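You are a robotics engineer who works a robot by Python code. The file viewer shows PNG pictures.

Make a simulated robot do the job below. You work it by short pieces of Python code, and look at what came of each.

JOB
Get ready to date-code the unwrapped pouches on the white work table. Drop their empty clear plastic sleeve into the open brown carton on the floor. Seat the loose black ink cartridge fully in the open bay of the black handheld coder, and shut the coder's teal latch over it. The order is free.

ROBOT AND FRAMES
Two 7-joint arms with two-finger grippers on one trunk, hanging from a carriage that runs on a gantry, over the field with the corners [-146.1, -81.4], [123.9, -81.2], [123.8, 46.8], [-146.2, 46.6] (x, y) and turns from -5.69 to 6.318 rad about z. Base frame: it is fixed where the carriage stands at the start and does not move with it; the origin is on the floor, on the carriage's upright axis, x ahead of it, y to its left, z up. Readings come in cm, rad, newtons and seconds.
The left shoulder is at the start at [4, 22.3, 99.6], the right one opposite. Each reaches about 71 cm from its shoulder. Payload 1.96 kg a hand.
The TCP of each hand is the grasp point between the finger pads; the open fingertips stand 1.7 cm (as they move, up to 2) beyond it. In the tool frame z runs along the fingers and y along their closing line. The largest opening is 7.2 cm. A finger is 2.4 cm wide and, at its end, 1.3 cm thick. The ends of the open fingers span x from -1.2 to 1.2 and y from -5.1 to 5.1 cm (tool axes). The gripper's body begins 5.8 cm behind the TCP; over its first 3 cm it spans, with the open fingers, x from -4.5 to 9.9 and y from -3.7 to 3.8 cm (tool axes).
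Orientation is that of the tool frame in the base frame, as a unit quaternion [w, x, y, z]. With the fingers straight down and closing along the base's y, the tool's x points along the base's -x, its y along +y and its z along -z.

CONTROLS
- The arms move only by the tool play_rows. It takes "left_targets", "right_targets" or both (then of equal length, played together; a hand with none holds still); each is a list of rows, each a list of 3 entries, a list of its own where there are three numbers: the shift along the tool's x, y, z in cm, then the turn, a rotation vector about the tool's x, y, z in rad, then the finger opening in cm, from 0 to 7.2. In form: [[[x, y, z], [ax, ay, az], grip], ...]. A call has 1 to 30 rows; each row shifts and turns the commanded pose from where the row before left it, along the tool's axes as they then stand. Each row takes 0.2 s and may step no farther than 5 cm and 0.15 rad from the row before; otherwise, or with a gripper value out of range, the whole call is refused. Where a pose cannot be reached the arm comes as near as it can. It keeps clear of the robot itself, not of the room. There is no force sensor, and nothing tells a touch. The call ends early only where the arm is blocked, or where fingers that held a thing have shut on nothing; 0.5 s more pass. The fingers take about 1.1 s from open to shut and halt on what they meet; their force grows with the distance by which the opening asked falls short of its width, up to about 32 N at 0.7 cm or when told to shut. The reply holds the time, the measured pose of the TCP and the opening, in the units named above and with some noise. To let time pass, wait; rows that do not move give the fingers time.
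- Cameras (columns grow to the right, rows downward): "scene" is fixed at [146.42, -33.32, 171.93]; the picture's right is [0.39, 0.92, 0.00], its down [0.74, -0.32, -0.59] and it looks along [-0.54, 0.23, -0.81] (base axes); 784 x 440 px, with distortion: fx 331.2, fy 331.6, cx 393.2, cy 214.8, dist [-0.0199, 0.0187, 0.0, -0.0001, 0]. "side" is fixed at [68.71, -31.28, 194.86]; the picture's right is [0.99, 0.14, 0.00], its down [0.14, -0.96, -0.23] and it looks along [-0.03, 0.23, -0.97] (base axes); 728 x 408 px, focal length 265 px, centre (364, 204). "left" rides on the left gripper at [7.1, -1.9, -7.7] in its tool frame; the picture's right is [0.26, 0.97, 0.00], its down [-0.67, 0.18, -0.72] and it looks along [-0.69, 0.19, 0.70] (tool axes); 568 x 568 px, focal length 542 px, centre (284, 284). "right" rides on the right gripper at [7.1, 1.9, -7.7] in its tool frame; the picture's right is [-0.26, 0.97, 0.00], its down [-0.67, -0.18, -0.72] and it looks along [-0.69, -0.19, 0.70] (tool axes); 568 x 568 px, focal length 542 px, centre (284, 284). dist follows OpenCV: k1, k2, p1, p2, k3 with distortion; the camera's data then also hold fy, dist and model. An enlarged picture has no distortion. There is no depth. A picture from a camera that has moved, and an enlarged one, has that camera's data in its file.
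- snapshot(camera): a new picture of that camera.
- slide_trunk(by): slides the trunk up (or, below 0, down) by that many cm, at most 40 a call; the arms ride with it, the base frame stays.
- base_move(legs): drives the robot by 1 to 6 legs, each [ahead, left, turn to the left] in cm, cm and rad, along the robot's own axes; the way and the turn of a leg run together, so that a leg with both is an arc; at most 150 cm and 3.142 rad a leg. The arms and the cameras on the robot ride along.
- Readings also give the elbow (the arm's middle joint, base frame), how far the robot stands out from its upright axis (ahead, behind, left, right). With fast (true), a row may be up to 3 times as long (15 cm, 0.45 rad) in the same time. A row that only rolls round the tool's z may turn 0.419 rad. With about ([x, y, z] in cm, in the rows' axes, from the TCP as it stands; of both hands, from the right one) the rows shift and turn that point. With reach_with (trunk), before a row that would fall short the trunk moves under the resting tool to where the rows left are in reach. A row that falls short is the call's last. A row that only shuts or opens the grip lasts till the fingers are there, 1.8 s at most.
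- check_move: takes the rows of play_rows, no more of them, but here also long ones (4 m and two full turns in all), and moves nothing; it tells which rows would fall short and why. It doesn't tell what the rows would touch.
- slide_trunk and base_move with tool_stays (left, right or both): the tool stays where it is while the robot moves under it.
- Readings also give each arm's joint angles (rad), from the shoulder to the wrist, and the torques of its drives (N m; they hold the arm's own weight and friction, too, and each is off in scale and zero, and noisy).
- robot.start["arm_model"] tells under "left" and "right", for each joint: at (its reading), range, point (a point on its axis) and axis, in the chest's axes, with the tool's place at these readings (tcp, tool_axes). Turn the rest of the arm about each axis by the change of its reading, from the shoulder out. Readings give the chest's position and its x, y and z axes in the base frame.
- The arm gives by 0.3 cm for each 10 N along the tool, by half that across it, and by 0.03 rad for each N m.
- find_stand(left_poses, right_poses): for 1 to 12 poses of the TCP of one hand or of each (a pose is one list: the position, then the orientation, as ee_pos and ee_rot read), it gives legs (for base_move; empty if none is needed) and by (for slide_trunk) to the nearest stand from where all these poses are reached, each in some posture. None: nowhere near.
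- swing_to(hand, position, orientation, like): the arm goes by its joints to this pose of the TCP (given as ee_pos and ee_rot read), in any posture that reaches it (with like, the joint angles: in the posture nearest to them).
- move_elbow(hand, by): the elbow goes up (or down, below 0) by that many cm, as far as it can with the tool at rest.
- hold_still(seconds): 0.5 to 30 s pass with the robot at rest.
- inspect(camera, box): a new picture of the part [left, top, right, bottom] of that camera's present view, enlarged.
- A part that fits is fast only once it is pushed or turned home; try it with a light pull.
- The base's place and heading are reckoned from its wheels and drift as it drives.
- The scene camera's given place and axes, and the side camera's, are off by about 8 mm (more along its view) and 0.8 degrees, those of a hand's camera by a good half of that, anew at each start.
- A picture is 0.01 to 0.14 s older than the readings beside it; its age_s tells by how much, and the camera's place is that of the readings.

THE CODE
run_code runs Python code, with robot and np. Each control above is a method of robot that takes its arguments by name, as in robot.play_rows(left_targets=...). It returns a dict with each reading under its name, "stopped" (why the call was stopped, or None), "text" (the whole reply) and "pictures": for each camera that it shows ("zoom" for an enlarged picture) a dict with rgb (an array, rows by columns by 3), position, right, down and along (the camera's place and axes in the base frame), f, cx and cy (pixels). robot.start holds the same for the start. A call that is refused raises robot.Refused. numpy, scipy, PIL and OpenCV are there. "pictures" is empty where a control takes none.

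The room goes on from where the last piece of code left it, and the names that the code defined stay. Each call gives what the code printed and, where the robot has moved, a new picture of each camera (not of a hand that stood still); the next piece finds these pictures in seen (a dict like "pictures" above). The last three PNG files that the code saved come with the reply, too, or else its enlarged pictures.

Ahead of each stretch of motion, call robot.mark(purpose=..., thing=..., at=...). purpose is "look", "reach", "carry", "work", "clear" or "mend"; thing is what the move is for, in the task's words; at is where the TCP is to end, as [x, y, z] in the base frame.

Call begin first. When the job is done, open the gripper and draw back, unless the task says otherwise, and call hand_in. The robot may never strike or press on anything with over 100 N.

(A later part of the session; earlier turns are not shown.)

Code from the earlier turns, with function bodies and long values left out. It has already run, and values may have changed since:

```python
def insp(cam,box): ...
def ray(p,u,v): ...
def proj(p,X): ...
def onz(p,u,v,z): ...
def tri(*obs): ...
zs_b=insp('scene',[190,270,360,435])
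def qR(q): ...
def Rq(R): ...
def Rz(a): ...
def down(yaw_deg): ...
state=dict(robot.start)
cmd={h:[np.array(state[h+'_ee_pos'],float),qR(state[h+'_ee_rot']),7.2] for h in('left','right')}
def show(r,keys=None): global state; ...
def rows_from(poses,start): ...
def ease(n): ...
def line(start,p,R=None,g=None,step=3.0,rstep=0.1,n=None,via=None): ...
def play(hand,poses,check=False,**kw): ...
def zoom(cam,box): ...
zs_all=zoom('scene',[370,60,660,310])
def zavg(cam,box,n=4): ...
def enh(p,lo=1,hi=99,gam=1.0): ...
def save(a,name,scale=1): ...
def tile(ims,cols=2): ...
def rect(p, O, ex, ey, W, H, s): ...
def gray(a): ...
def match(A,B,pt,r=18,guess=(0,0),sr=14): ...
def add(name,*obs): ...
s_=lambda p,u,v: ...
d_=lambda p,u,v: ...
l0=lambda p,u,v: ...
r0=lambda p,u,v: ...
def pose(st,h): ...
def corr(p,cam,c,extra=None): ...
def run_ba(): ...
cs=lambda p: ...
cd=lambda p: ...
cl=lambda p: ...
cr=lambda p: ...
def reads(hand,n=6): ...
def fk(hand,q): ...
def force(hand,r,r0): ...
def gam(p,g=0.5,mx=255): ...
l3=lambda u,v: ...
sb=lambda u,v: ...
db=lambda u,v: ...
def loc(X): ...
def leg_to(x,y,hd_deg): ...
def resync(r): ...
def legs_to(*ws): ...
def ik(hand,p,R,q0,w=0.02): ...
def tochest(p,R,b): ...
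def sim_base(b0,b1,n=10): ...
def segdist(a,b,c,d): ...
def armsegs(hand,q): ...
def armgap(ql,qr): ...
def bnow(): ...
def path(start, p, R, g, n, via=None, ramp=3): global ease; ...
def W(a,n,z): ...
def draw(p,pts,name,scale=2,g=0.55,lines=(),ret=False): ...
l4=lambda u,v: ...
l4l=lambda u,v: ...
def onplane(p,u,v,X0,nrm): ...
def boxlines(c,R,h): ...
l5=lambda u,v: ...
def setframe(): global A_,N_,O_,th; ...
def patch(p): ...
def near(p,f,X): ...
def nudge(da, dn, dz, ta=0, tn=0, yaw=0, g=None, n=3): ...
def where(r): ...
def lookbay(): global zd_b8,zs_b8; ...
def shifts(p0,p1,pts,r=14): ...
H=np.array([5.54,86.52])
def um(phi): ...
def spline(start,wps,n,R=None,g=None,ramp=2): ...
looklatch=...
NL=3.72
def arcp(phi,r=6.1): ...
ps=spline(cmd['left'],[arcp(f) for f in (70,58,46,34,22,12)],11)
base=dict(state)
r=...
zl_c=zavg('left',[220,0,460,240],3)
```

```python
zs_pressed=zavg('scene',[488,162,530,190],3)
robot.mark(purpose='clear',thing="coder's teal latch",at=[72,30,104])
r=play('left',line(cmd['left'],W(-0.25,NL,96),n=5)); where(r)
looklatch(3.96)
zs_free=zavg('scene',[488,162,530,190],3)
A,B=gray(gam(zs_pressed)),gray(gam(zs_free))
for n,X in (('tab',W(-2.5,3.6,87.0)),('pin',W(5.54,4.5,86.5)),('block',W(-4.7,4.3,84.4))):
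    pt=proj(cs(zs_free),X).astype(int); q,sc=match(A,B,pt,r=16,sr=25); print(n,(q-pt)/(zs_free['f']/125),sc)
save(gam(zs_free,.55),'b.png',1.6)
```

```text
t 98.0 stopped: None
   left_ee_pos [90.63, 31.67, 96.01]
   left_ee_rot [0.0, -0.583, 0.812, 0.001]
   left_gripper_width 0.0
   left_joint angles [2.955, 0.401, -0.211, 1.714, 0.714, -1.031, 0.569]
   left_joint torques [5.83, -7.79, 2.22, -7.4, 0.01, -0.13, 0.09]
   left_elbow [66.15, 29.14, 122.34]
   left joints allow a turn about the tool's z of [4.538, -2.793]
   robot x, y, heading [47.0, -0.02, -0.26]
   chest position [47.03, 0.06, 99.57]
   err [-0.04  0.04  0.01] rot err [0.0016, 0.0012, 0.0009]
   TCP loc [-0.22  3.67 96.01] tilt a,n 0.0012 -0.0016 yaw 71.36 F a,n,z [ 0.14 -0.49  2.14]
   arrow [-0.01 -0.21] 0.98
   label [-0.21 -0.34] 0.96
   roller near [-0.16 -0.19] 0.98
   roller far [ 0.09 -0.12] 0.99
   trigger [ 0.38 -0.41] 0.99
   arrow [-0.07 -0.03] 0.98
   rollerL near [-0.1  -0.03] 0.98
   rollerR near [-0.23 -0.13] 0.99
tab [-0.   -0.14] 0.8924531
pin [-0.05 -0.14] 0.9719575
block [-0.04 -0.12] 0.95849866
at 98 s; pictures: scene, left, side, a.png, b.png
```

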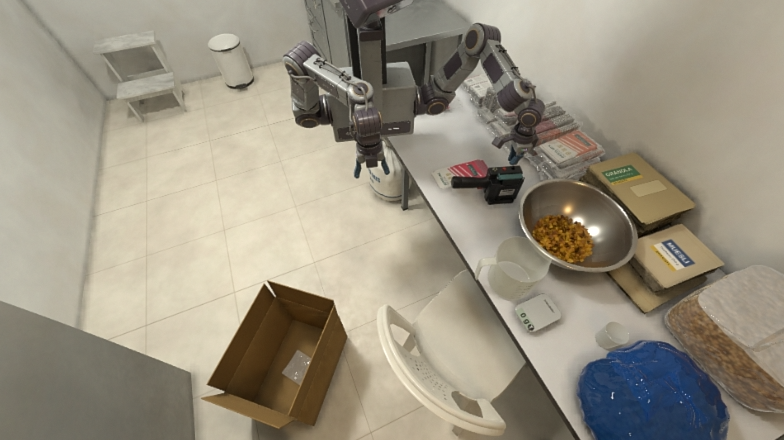

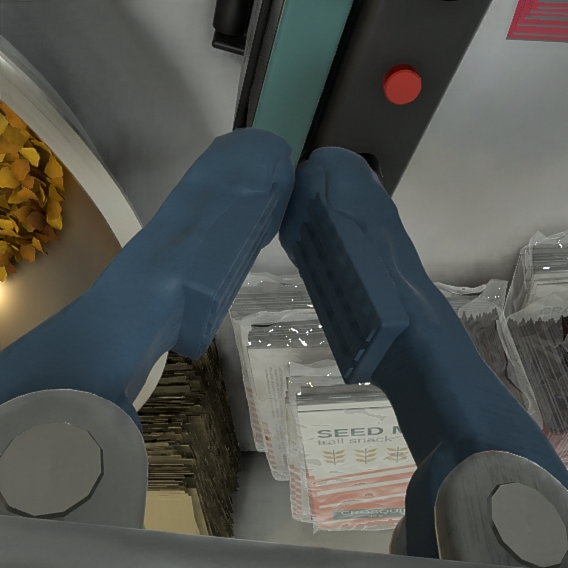

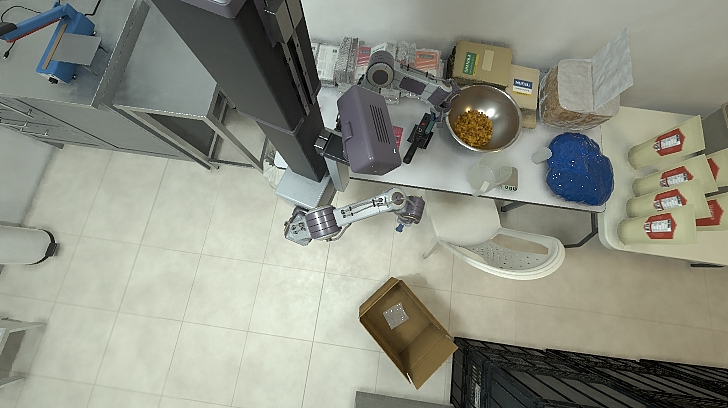

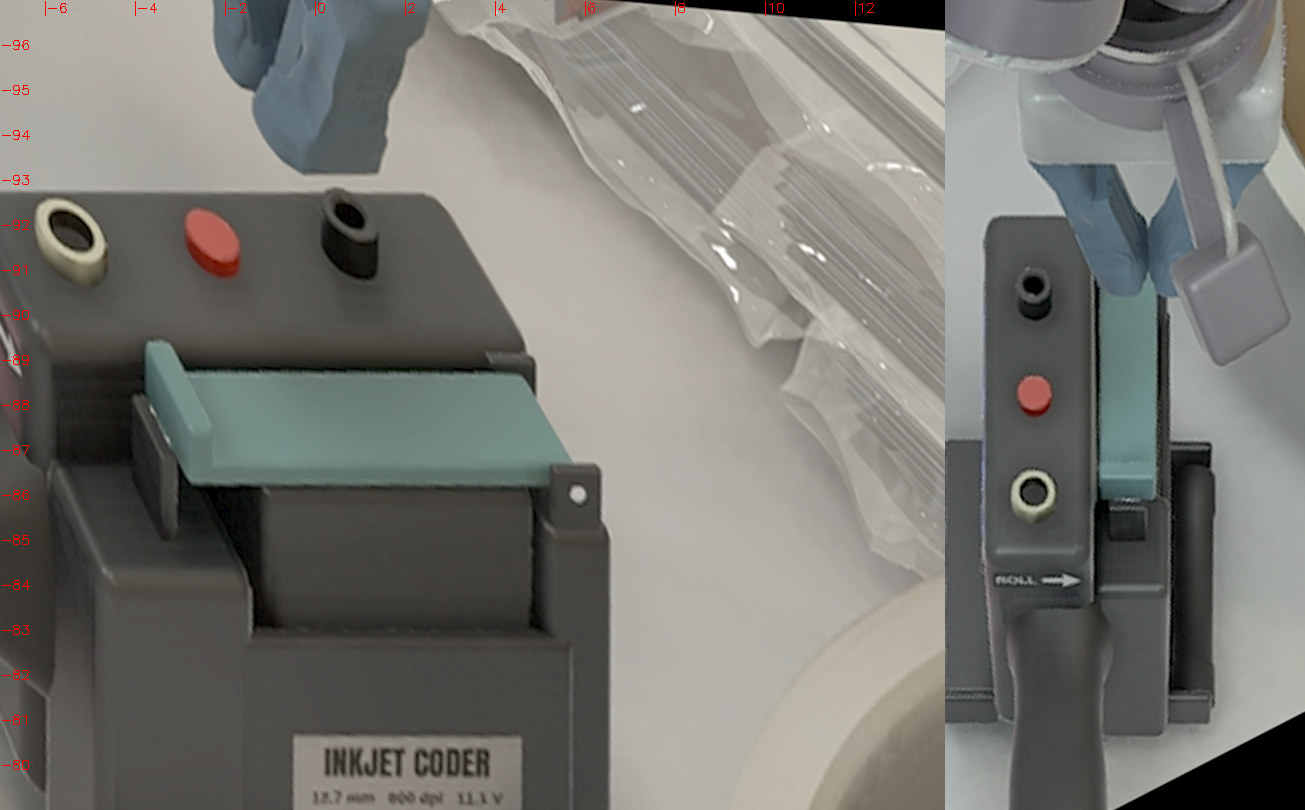

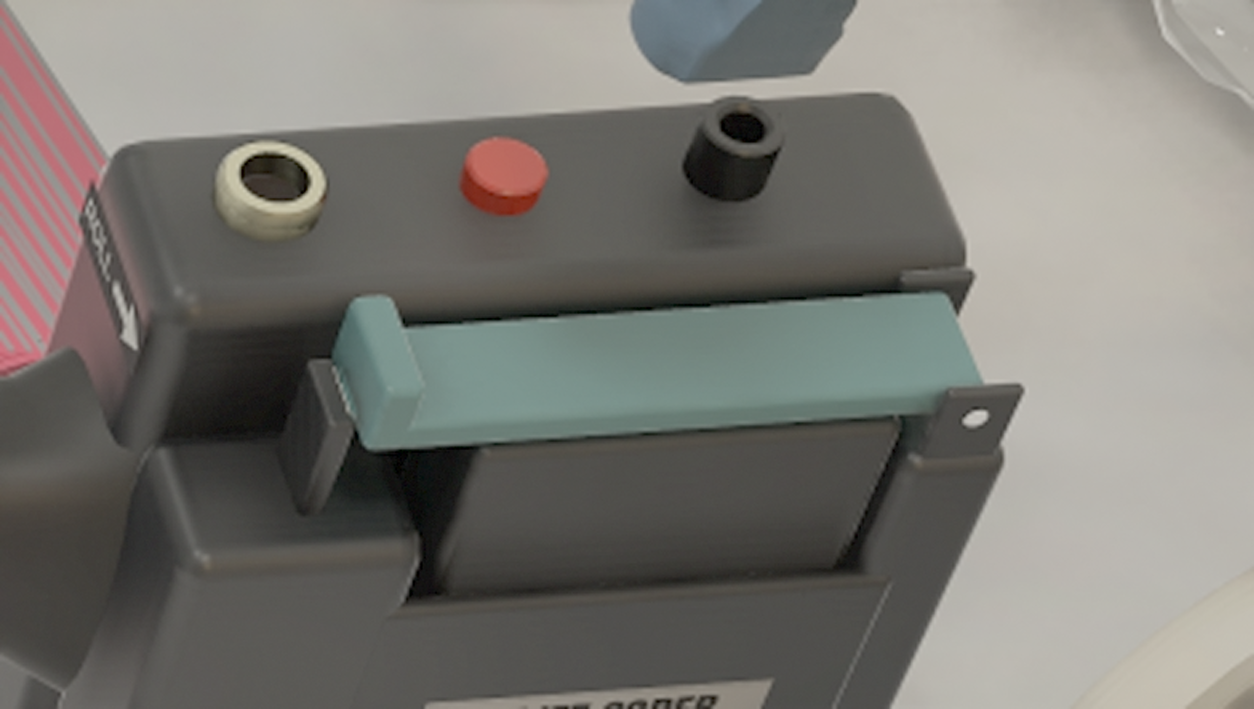

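```python
ps=line(cmd['left'],[75,41,96.5],down(-30),7.2,n=17)
q=state['left_joint angles']; b0=bnow()
for p,R,g in ps[1::3]:
    q,e1,e2=ik('left',*tochest(p,R,b0),q); print(p,q,round(e1,2),round(e2,3))
c=play('left',ps,check=True)
if 'every row is in reach' in c['text']:
    robot.mark(purpose='clear',thing="coder's teal latch",at=[75,41,96.5])
    r=play('left',ps)
    Lf=zavg('left',[0,0,568,568],2); uv=proj(cl(Lf),W(0.6,-1.85,82.3)); print(uv)
    x0=np.clip(uv[0]-150,0,268); y0=np.clip(uv[1]-150,0,268)
    z=zoom('left',[x0,y0,x0+300,y0+300]); save(z['rgb'][::-1,::-1],'a.png')
```

```text
[89.64 32.25 96.03] [ 2.97  0.26 -0.43  1.79  0.33 -1.06  0.62] 0.01 0.0
[86.93 33.86 96.12] [ 2.97  0.11 -0.69  1.88 -0.06 -1.05  0.44] 0.0 0.0
[83.45 35.95 96.23] [ 2.97  0.02 -0.9   1.98 -0.25 -1.03  0.01] 0.0 0.0
[79.85 38.1  96.35] [ 2.97 -0.04 -1.08  2.05 -0.33 -1.02 -0.5 ] 0.0 0.0
[76.81 39.92 96.44] [ 2.95 -0.07 -1.23  2.09 -0.39 -1.01 -0.95] 0.0 0.0
[75.  41.  96.5] [ 2.94 -0.07 -1.32  2.11 -0.42 -1.01 -1.22] 0.0 0.0
every row is in reach
t 101.9 stopped: None
   left_ee_pos [74.85, 40.94, 96.51]
   left_ee_rot [0.002, 0.258, 0.966, -0.001]
   left_gripper_width 7.15
   left_joint angles [2.735, -0.084, -1.539, 2.094, -0.789, -0.969, -1.108]
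   left_joint torques [2.83, -5.43, -2.05, -7.25, -0.07, -0.08, 0.1]
   left_elbow [66.9, 18.41, 123.87]
   left joints allow a turn about the tool's z of [1.92, -4.189]
   robot x, y, heading [47.0, -0.02, -0.26]
   chest position [47.03, 0.06, 99.57]
   err [-0.15 -0.06  0.01] rot err [-0.003, -0.0033, 0.0016]
[215.98 237.32]
at 102 s; pictures: scene, left, side, a.png
```

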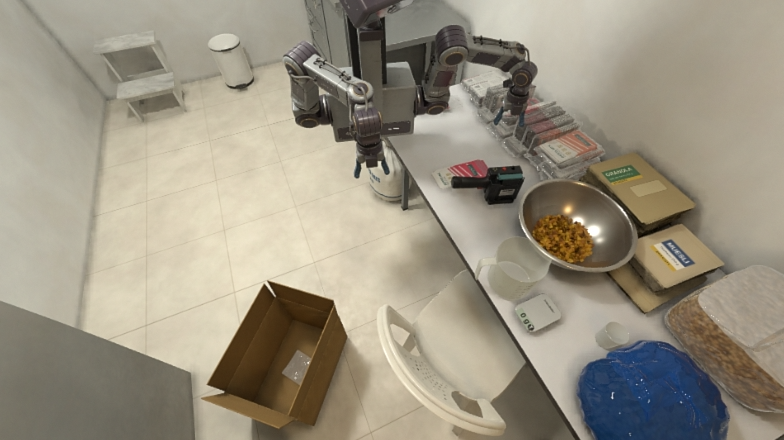

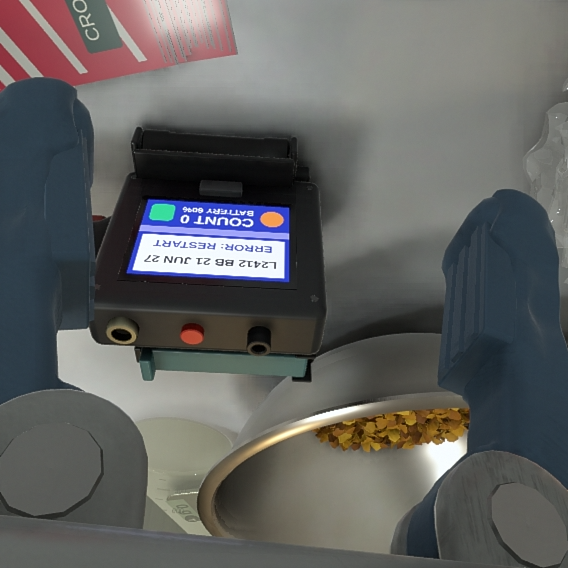

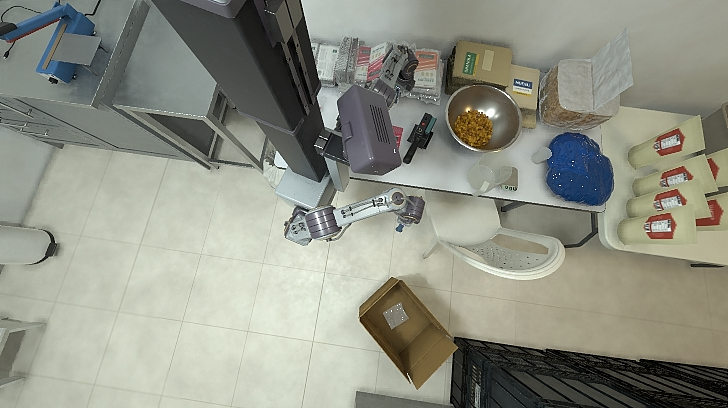

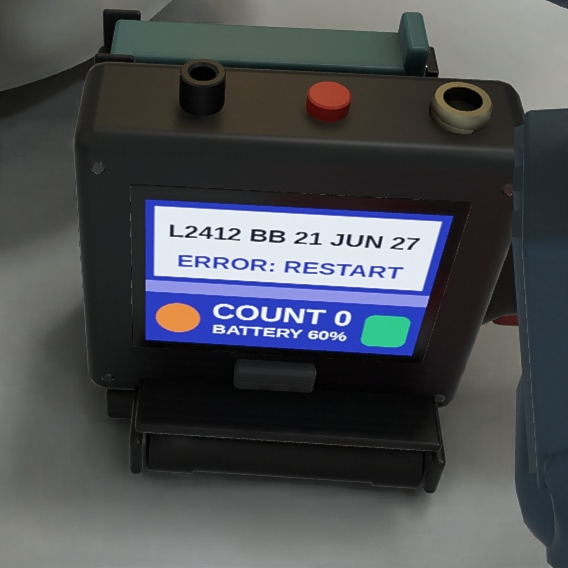

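```python
a=zoom('scene',[370,60,660,310]); b=zoom('scene',[190,270,360,435]); c=zoom('side',[345,270,470,395])
save(tile([zs_all,a,np.abs(a['rgb'].astype(float)-zs_all['rgb'])*3,c],2),'a.png')
save(tile([b,np.abs(b['rgb'].astype(float)-zs_b['rgb'])*3],2),'b.png')
z=zavg('scene',[488,162,530,190],3); print(np.abs(z['rgb']-zs_free['rgb'])[200:].mean()); save(gam(z,.55),'c.png')
```

```text
2.062291789143641
at 102 s; pictures: a.png, b.png, c.png
```

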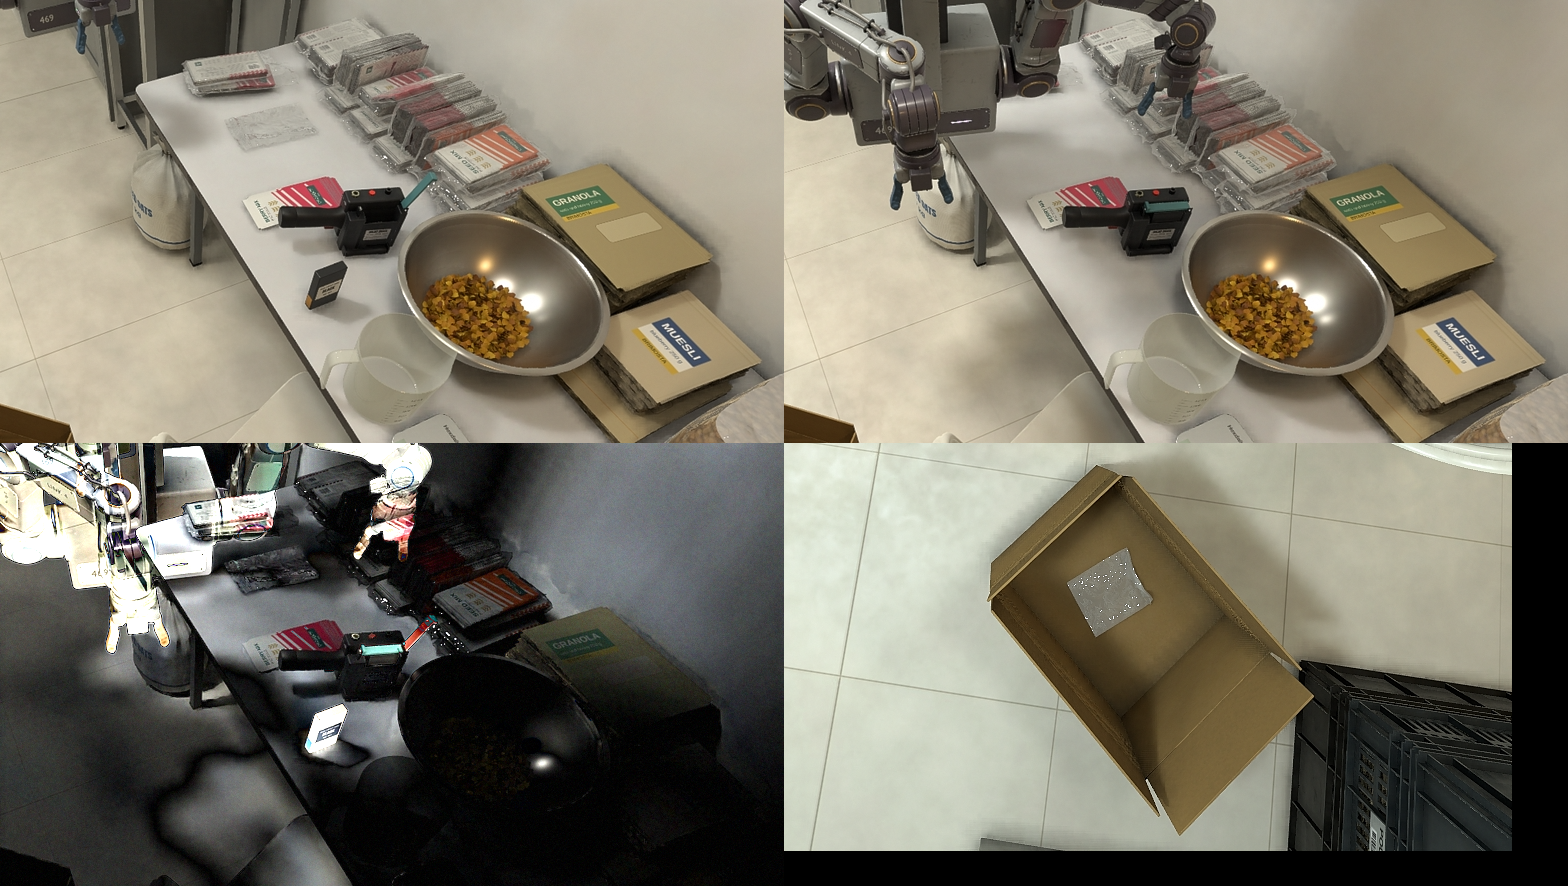

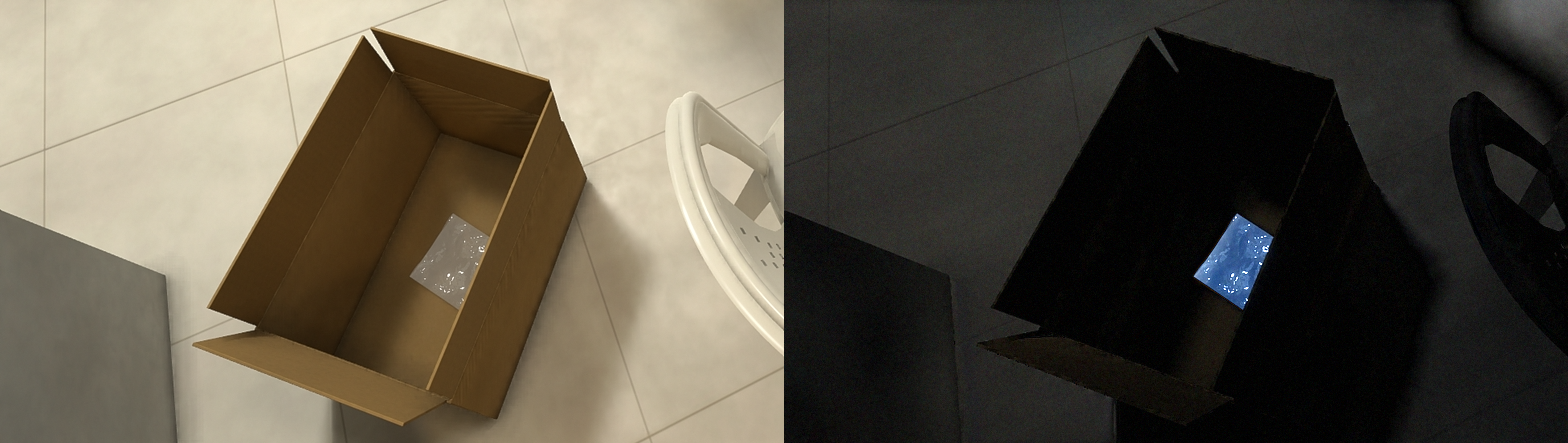

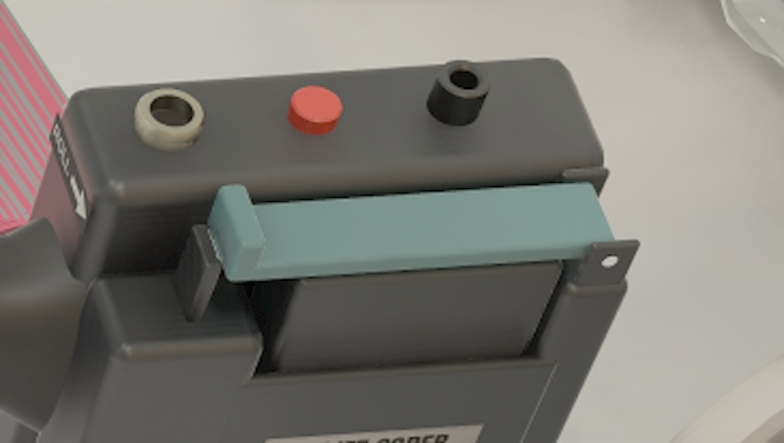

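Request:
hand_in()

```text
Handed in.
```

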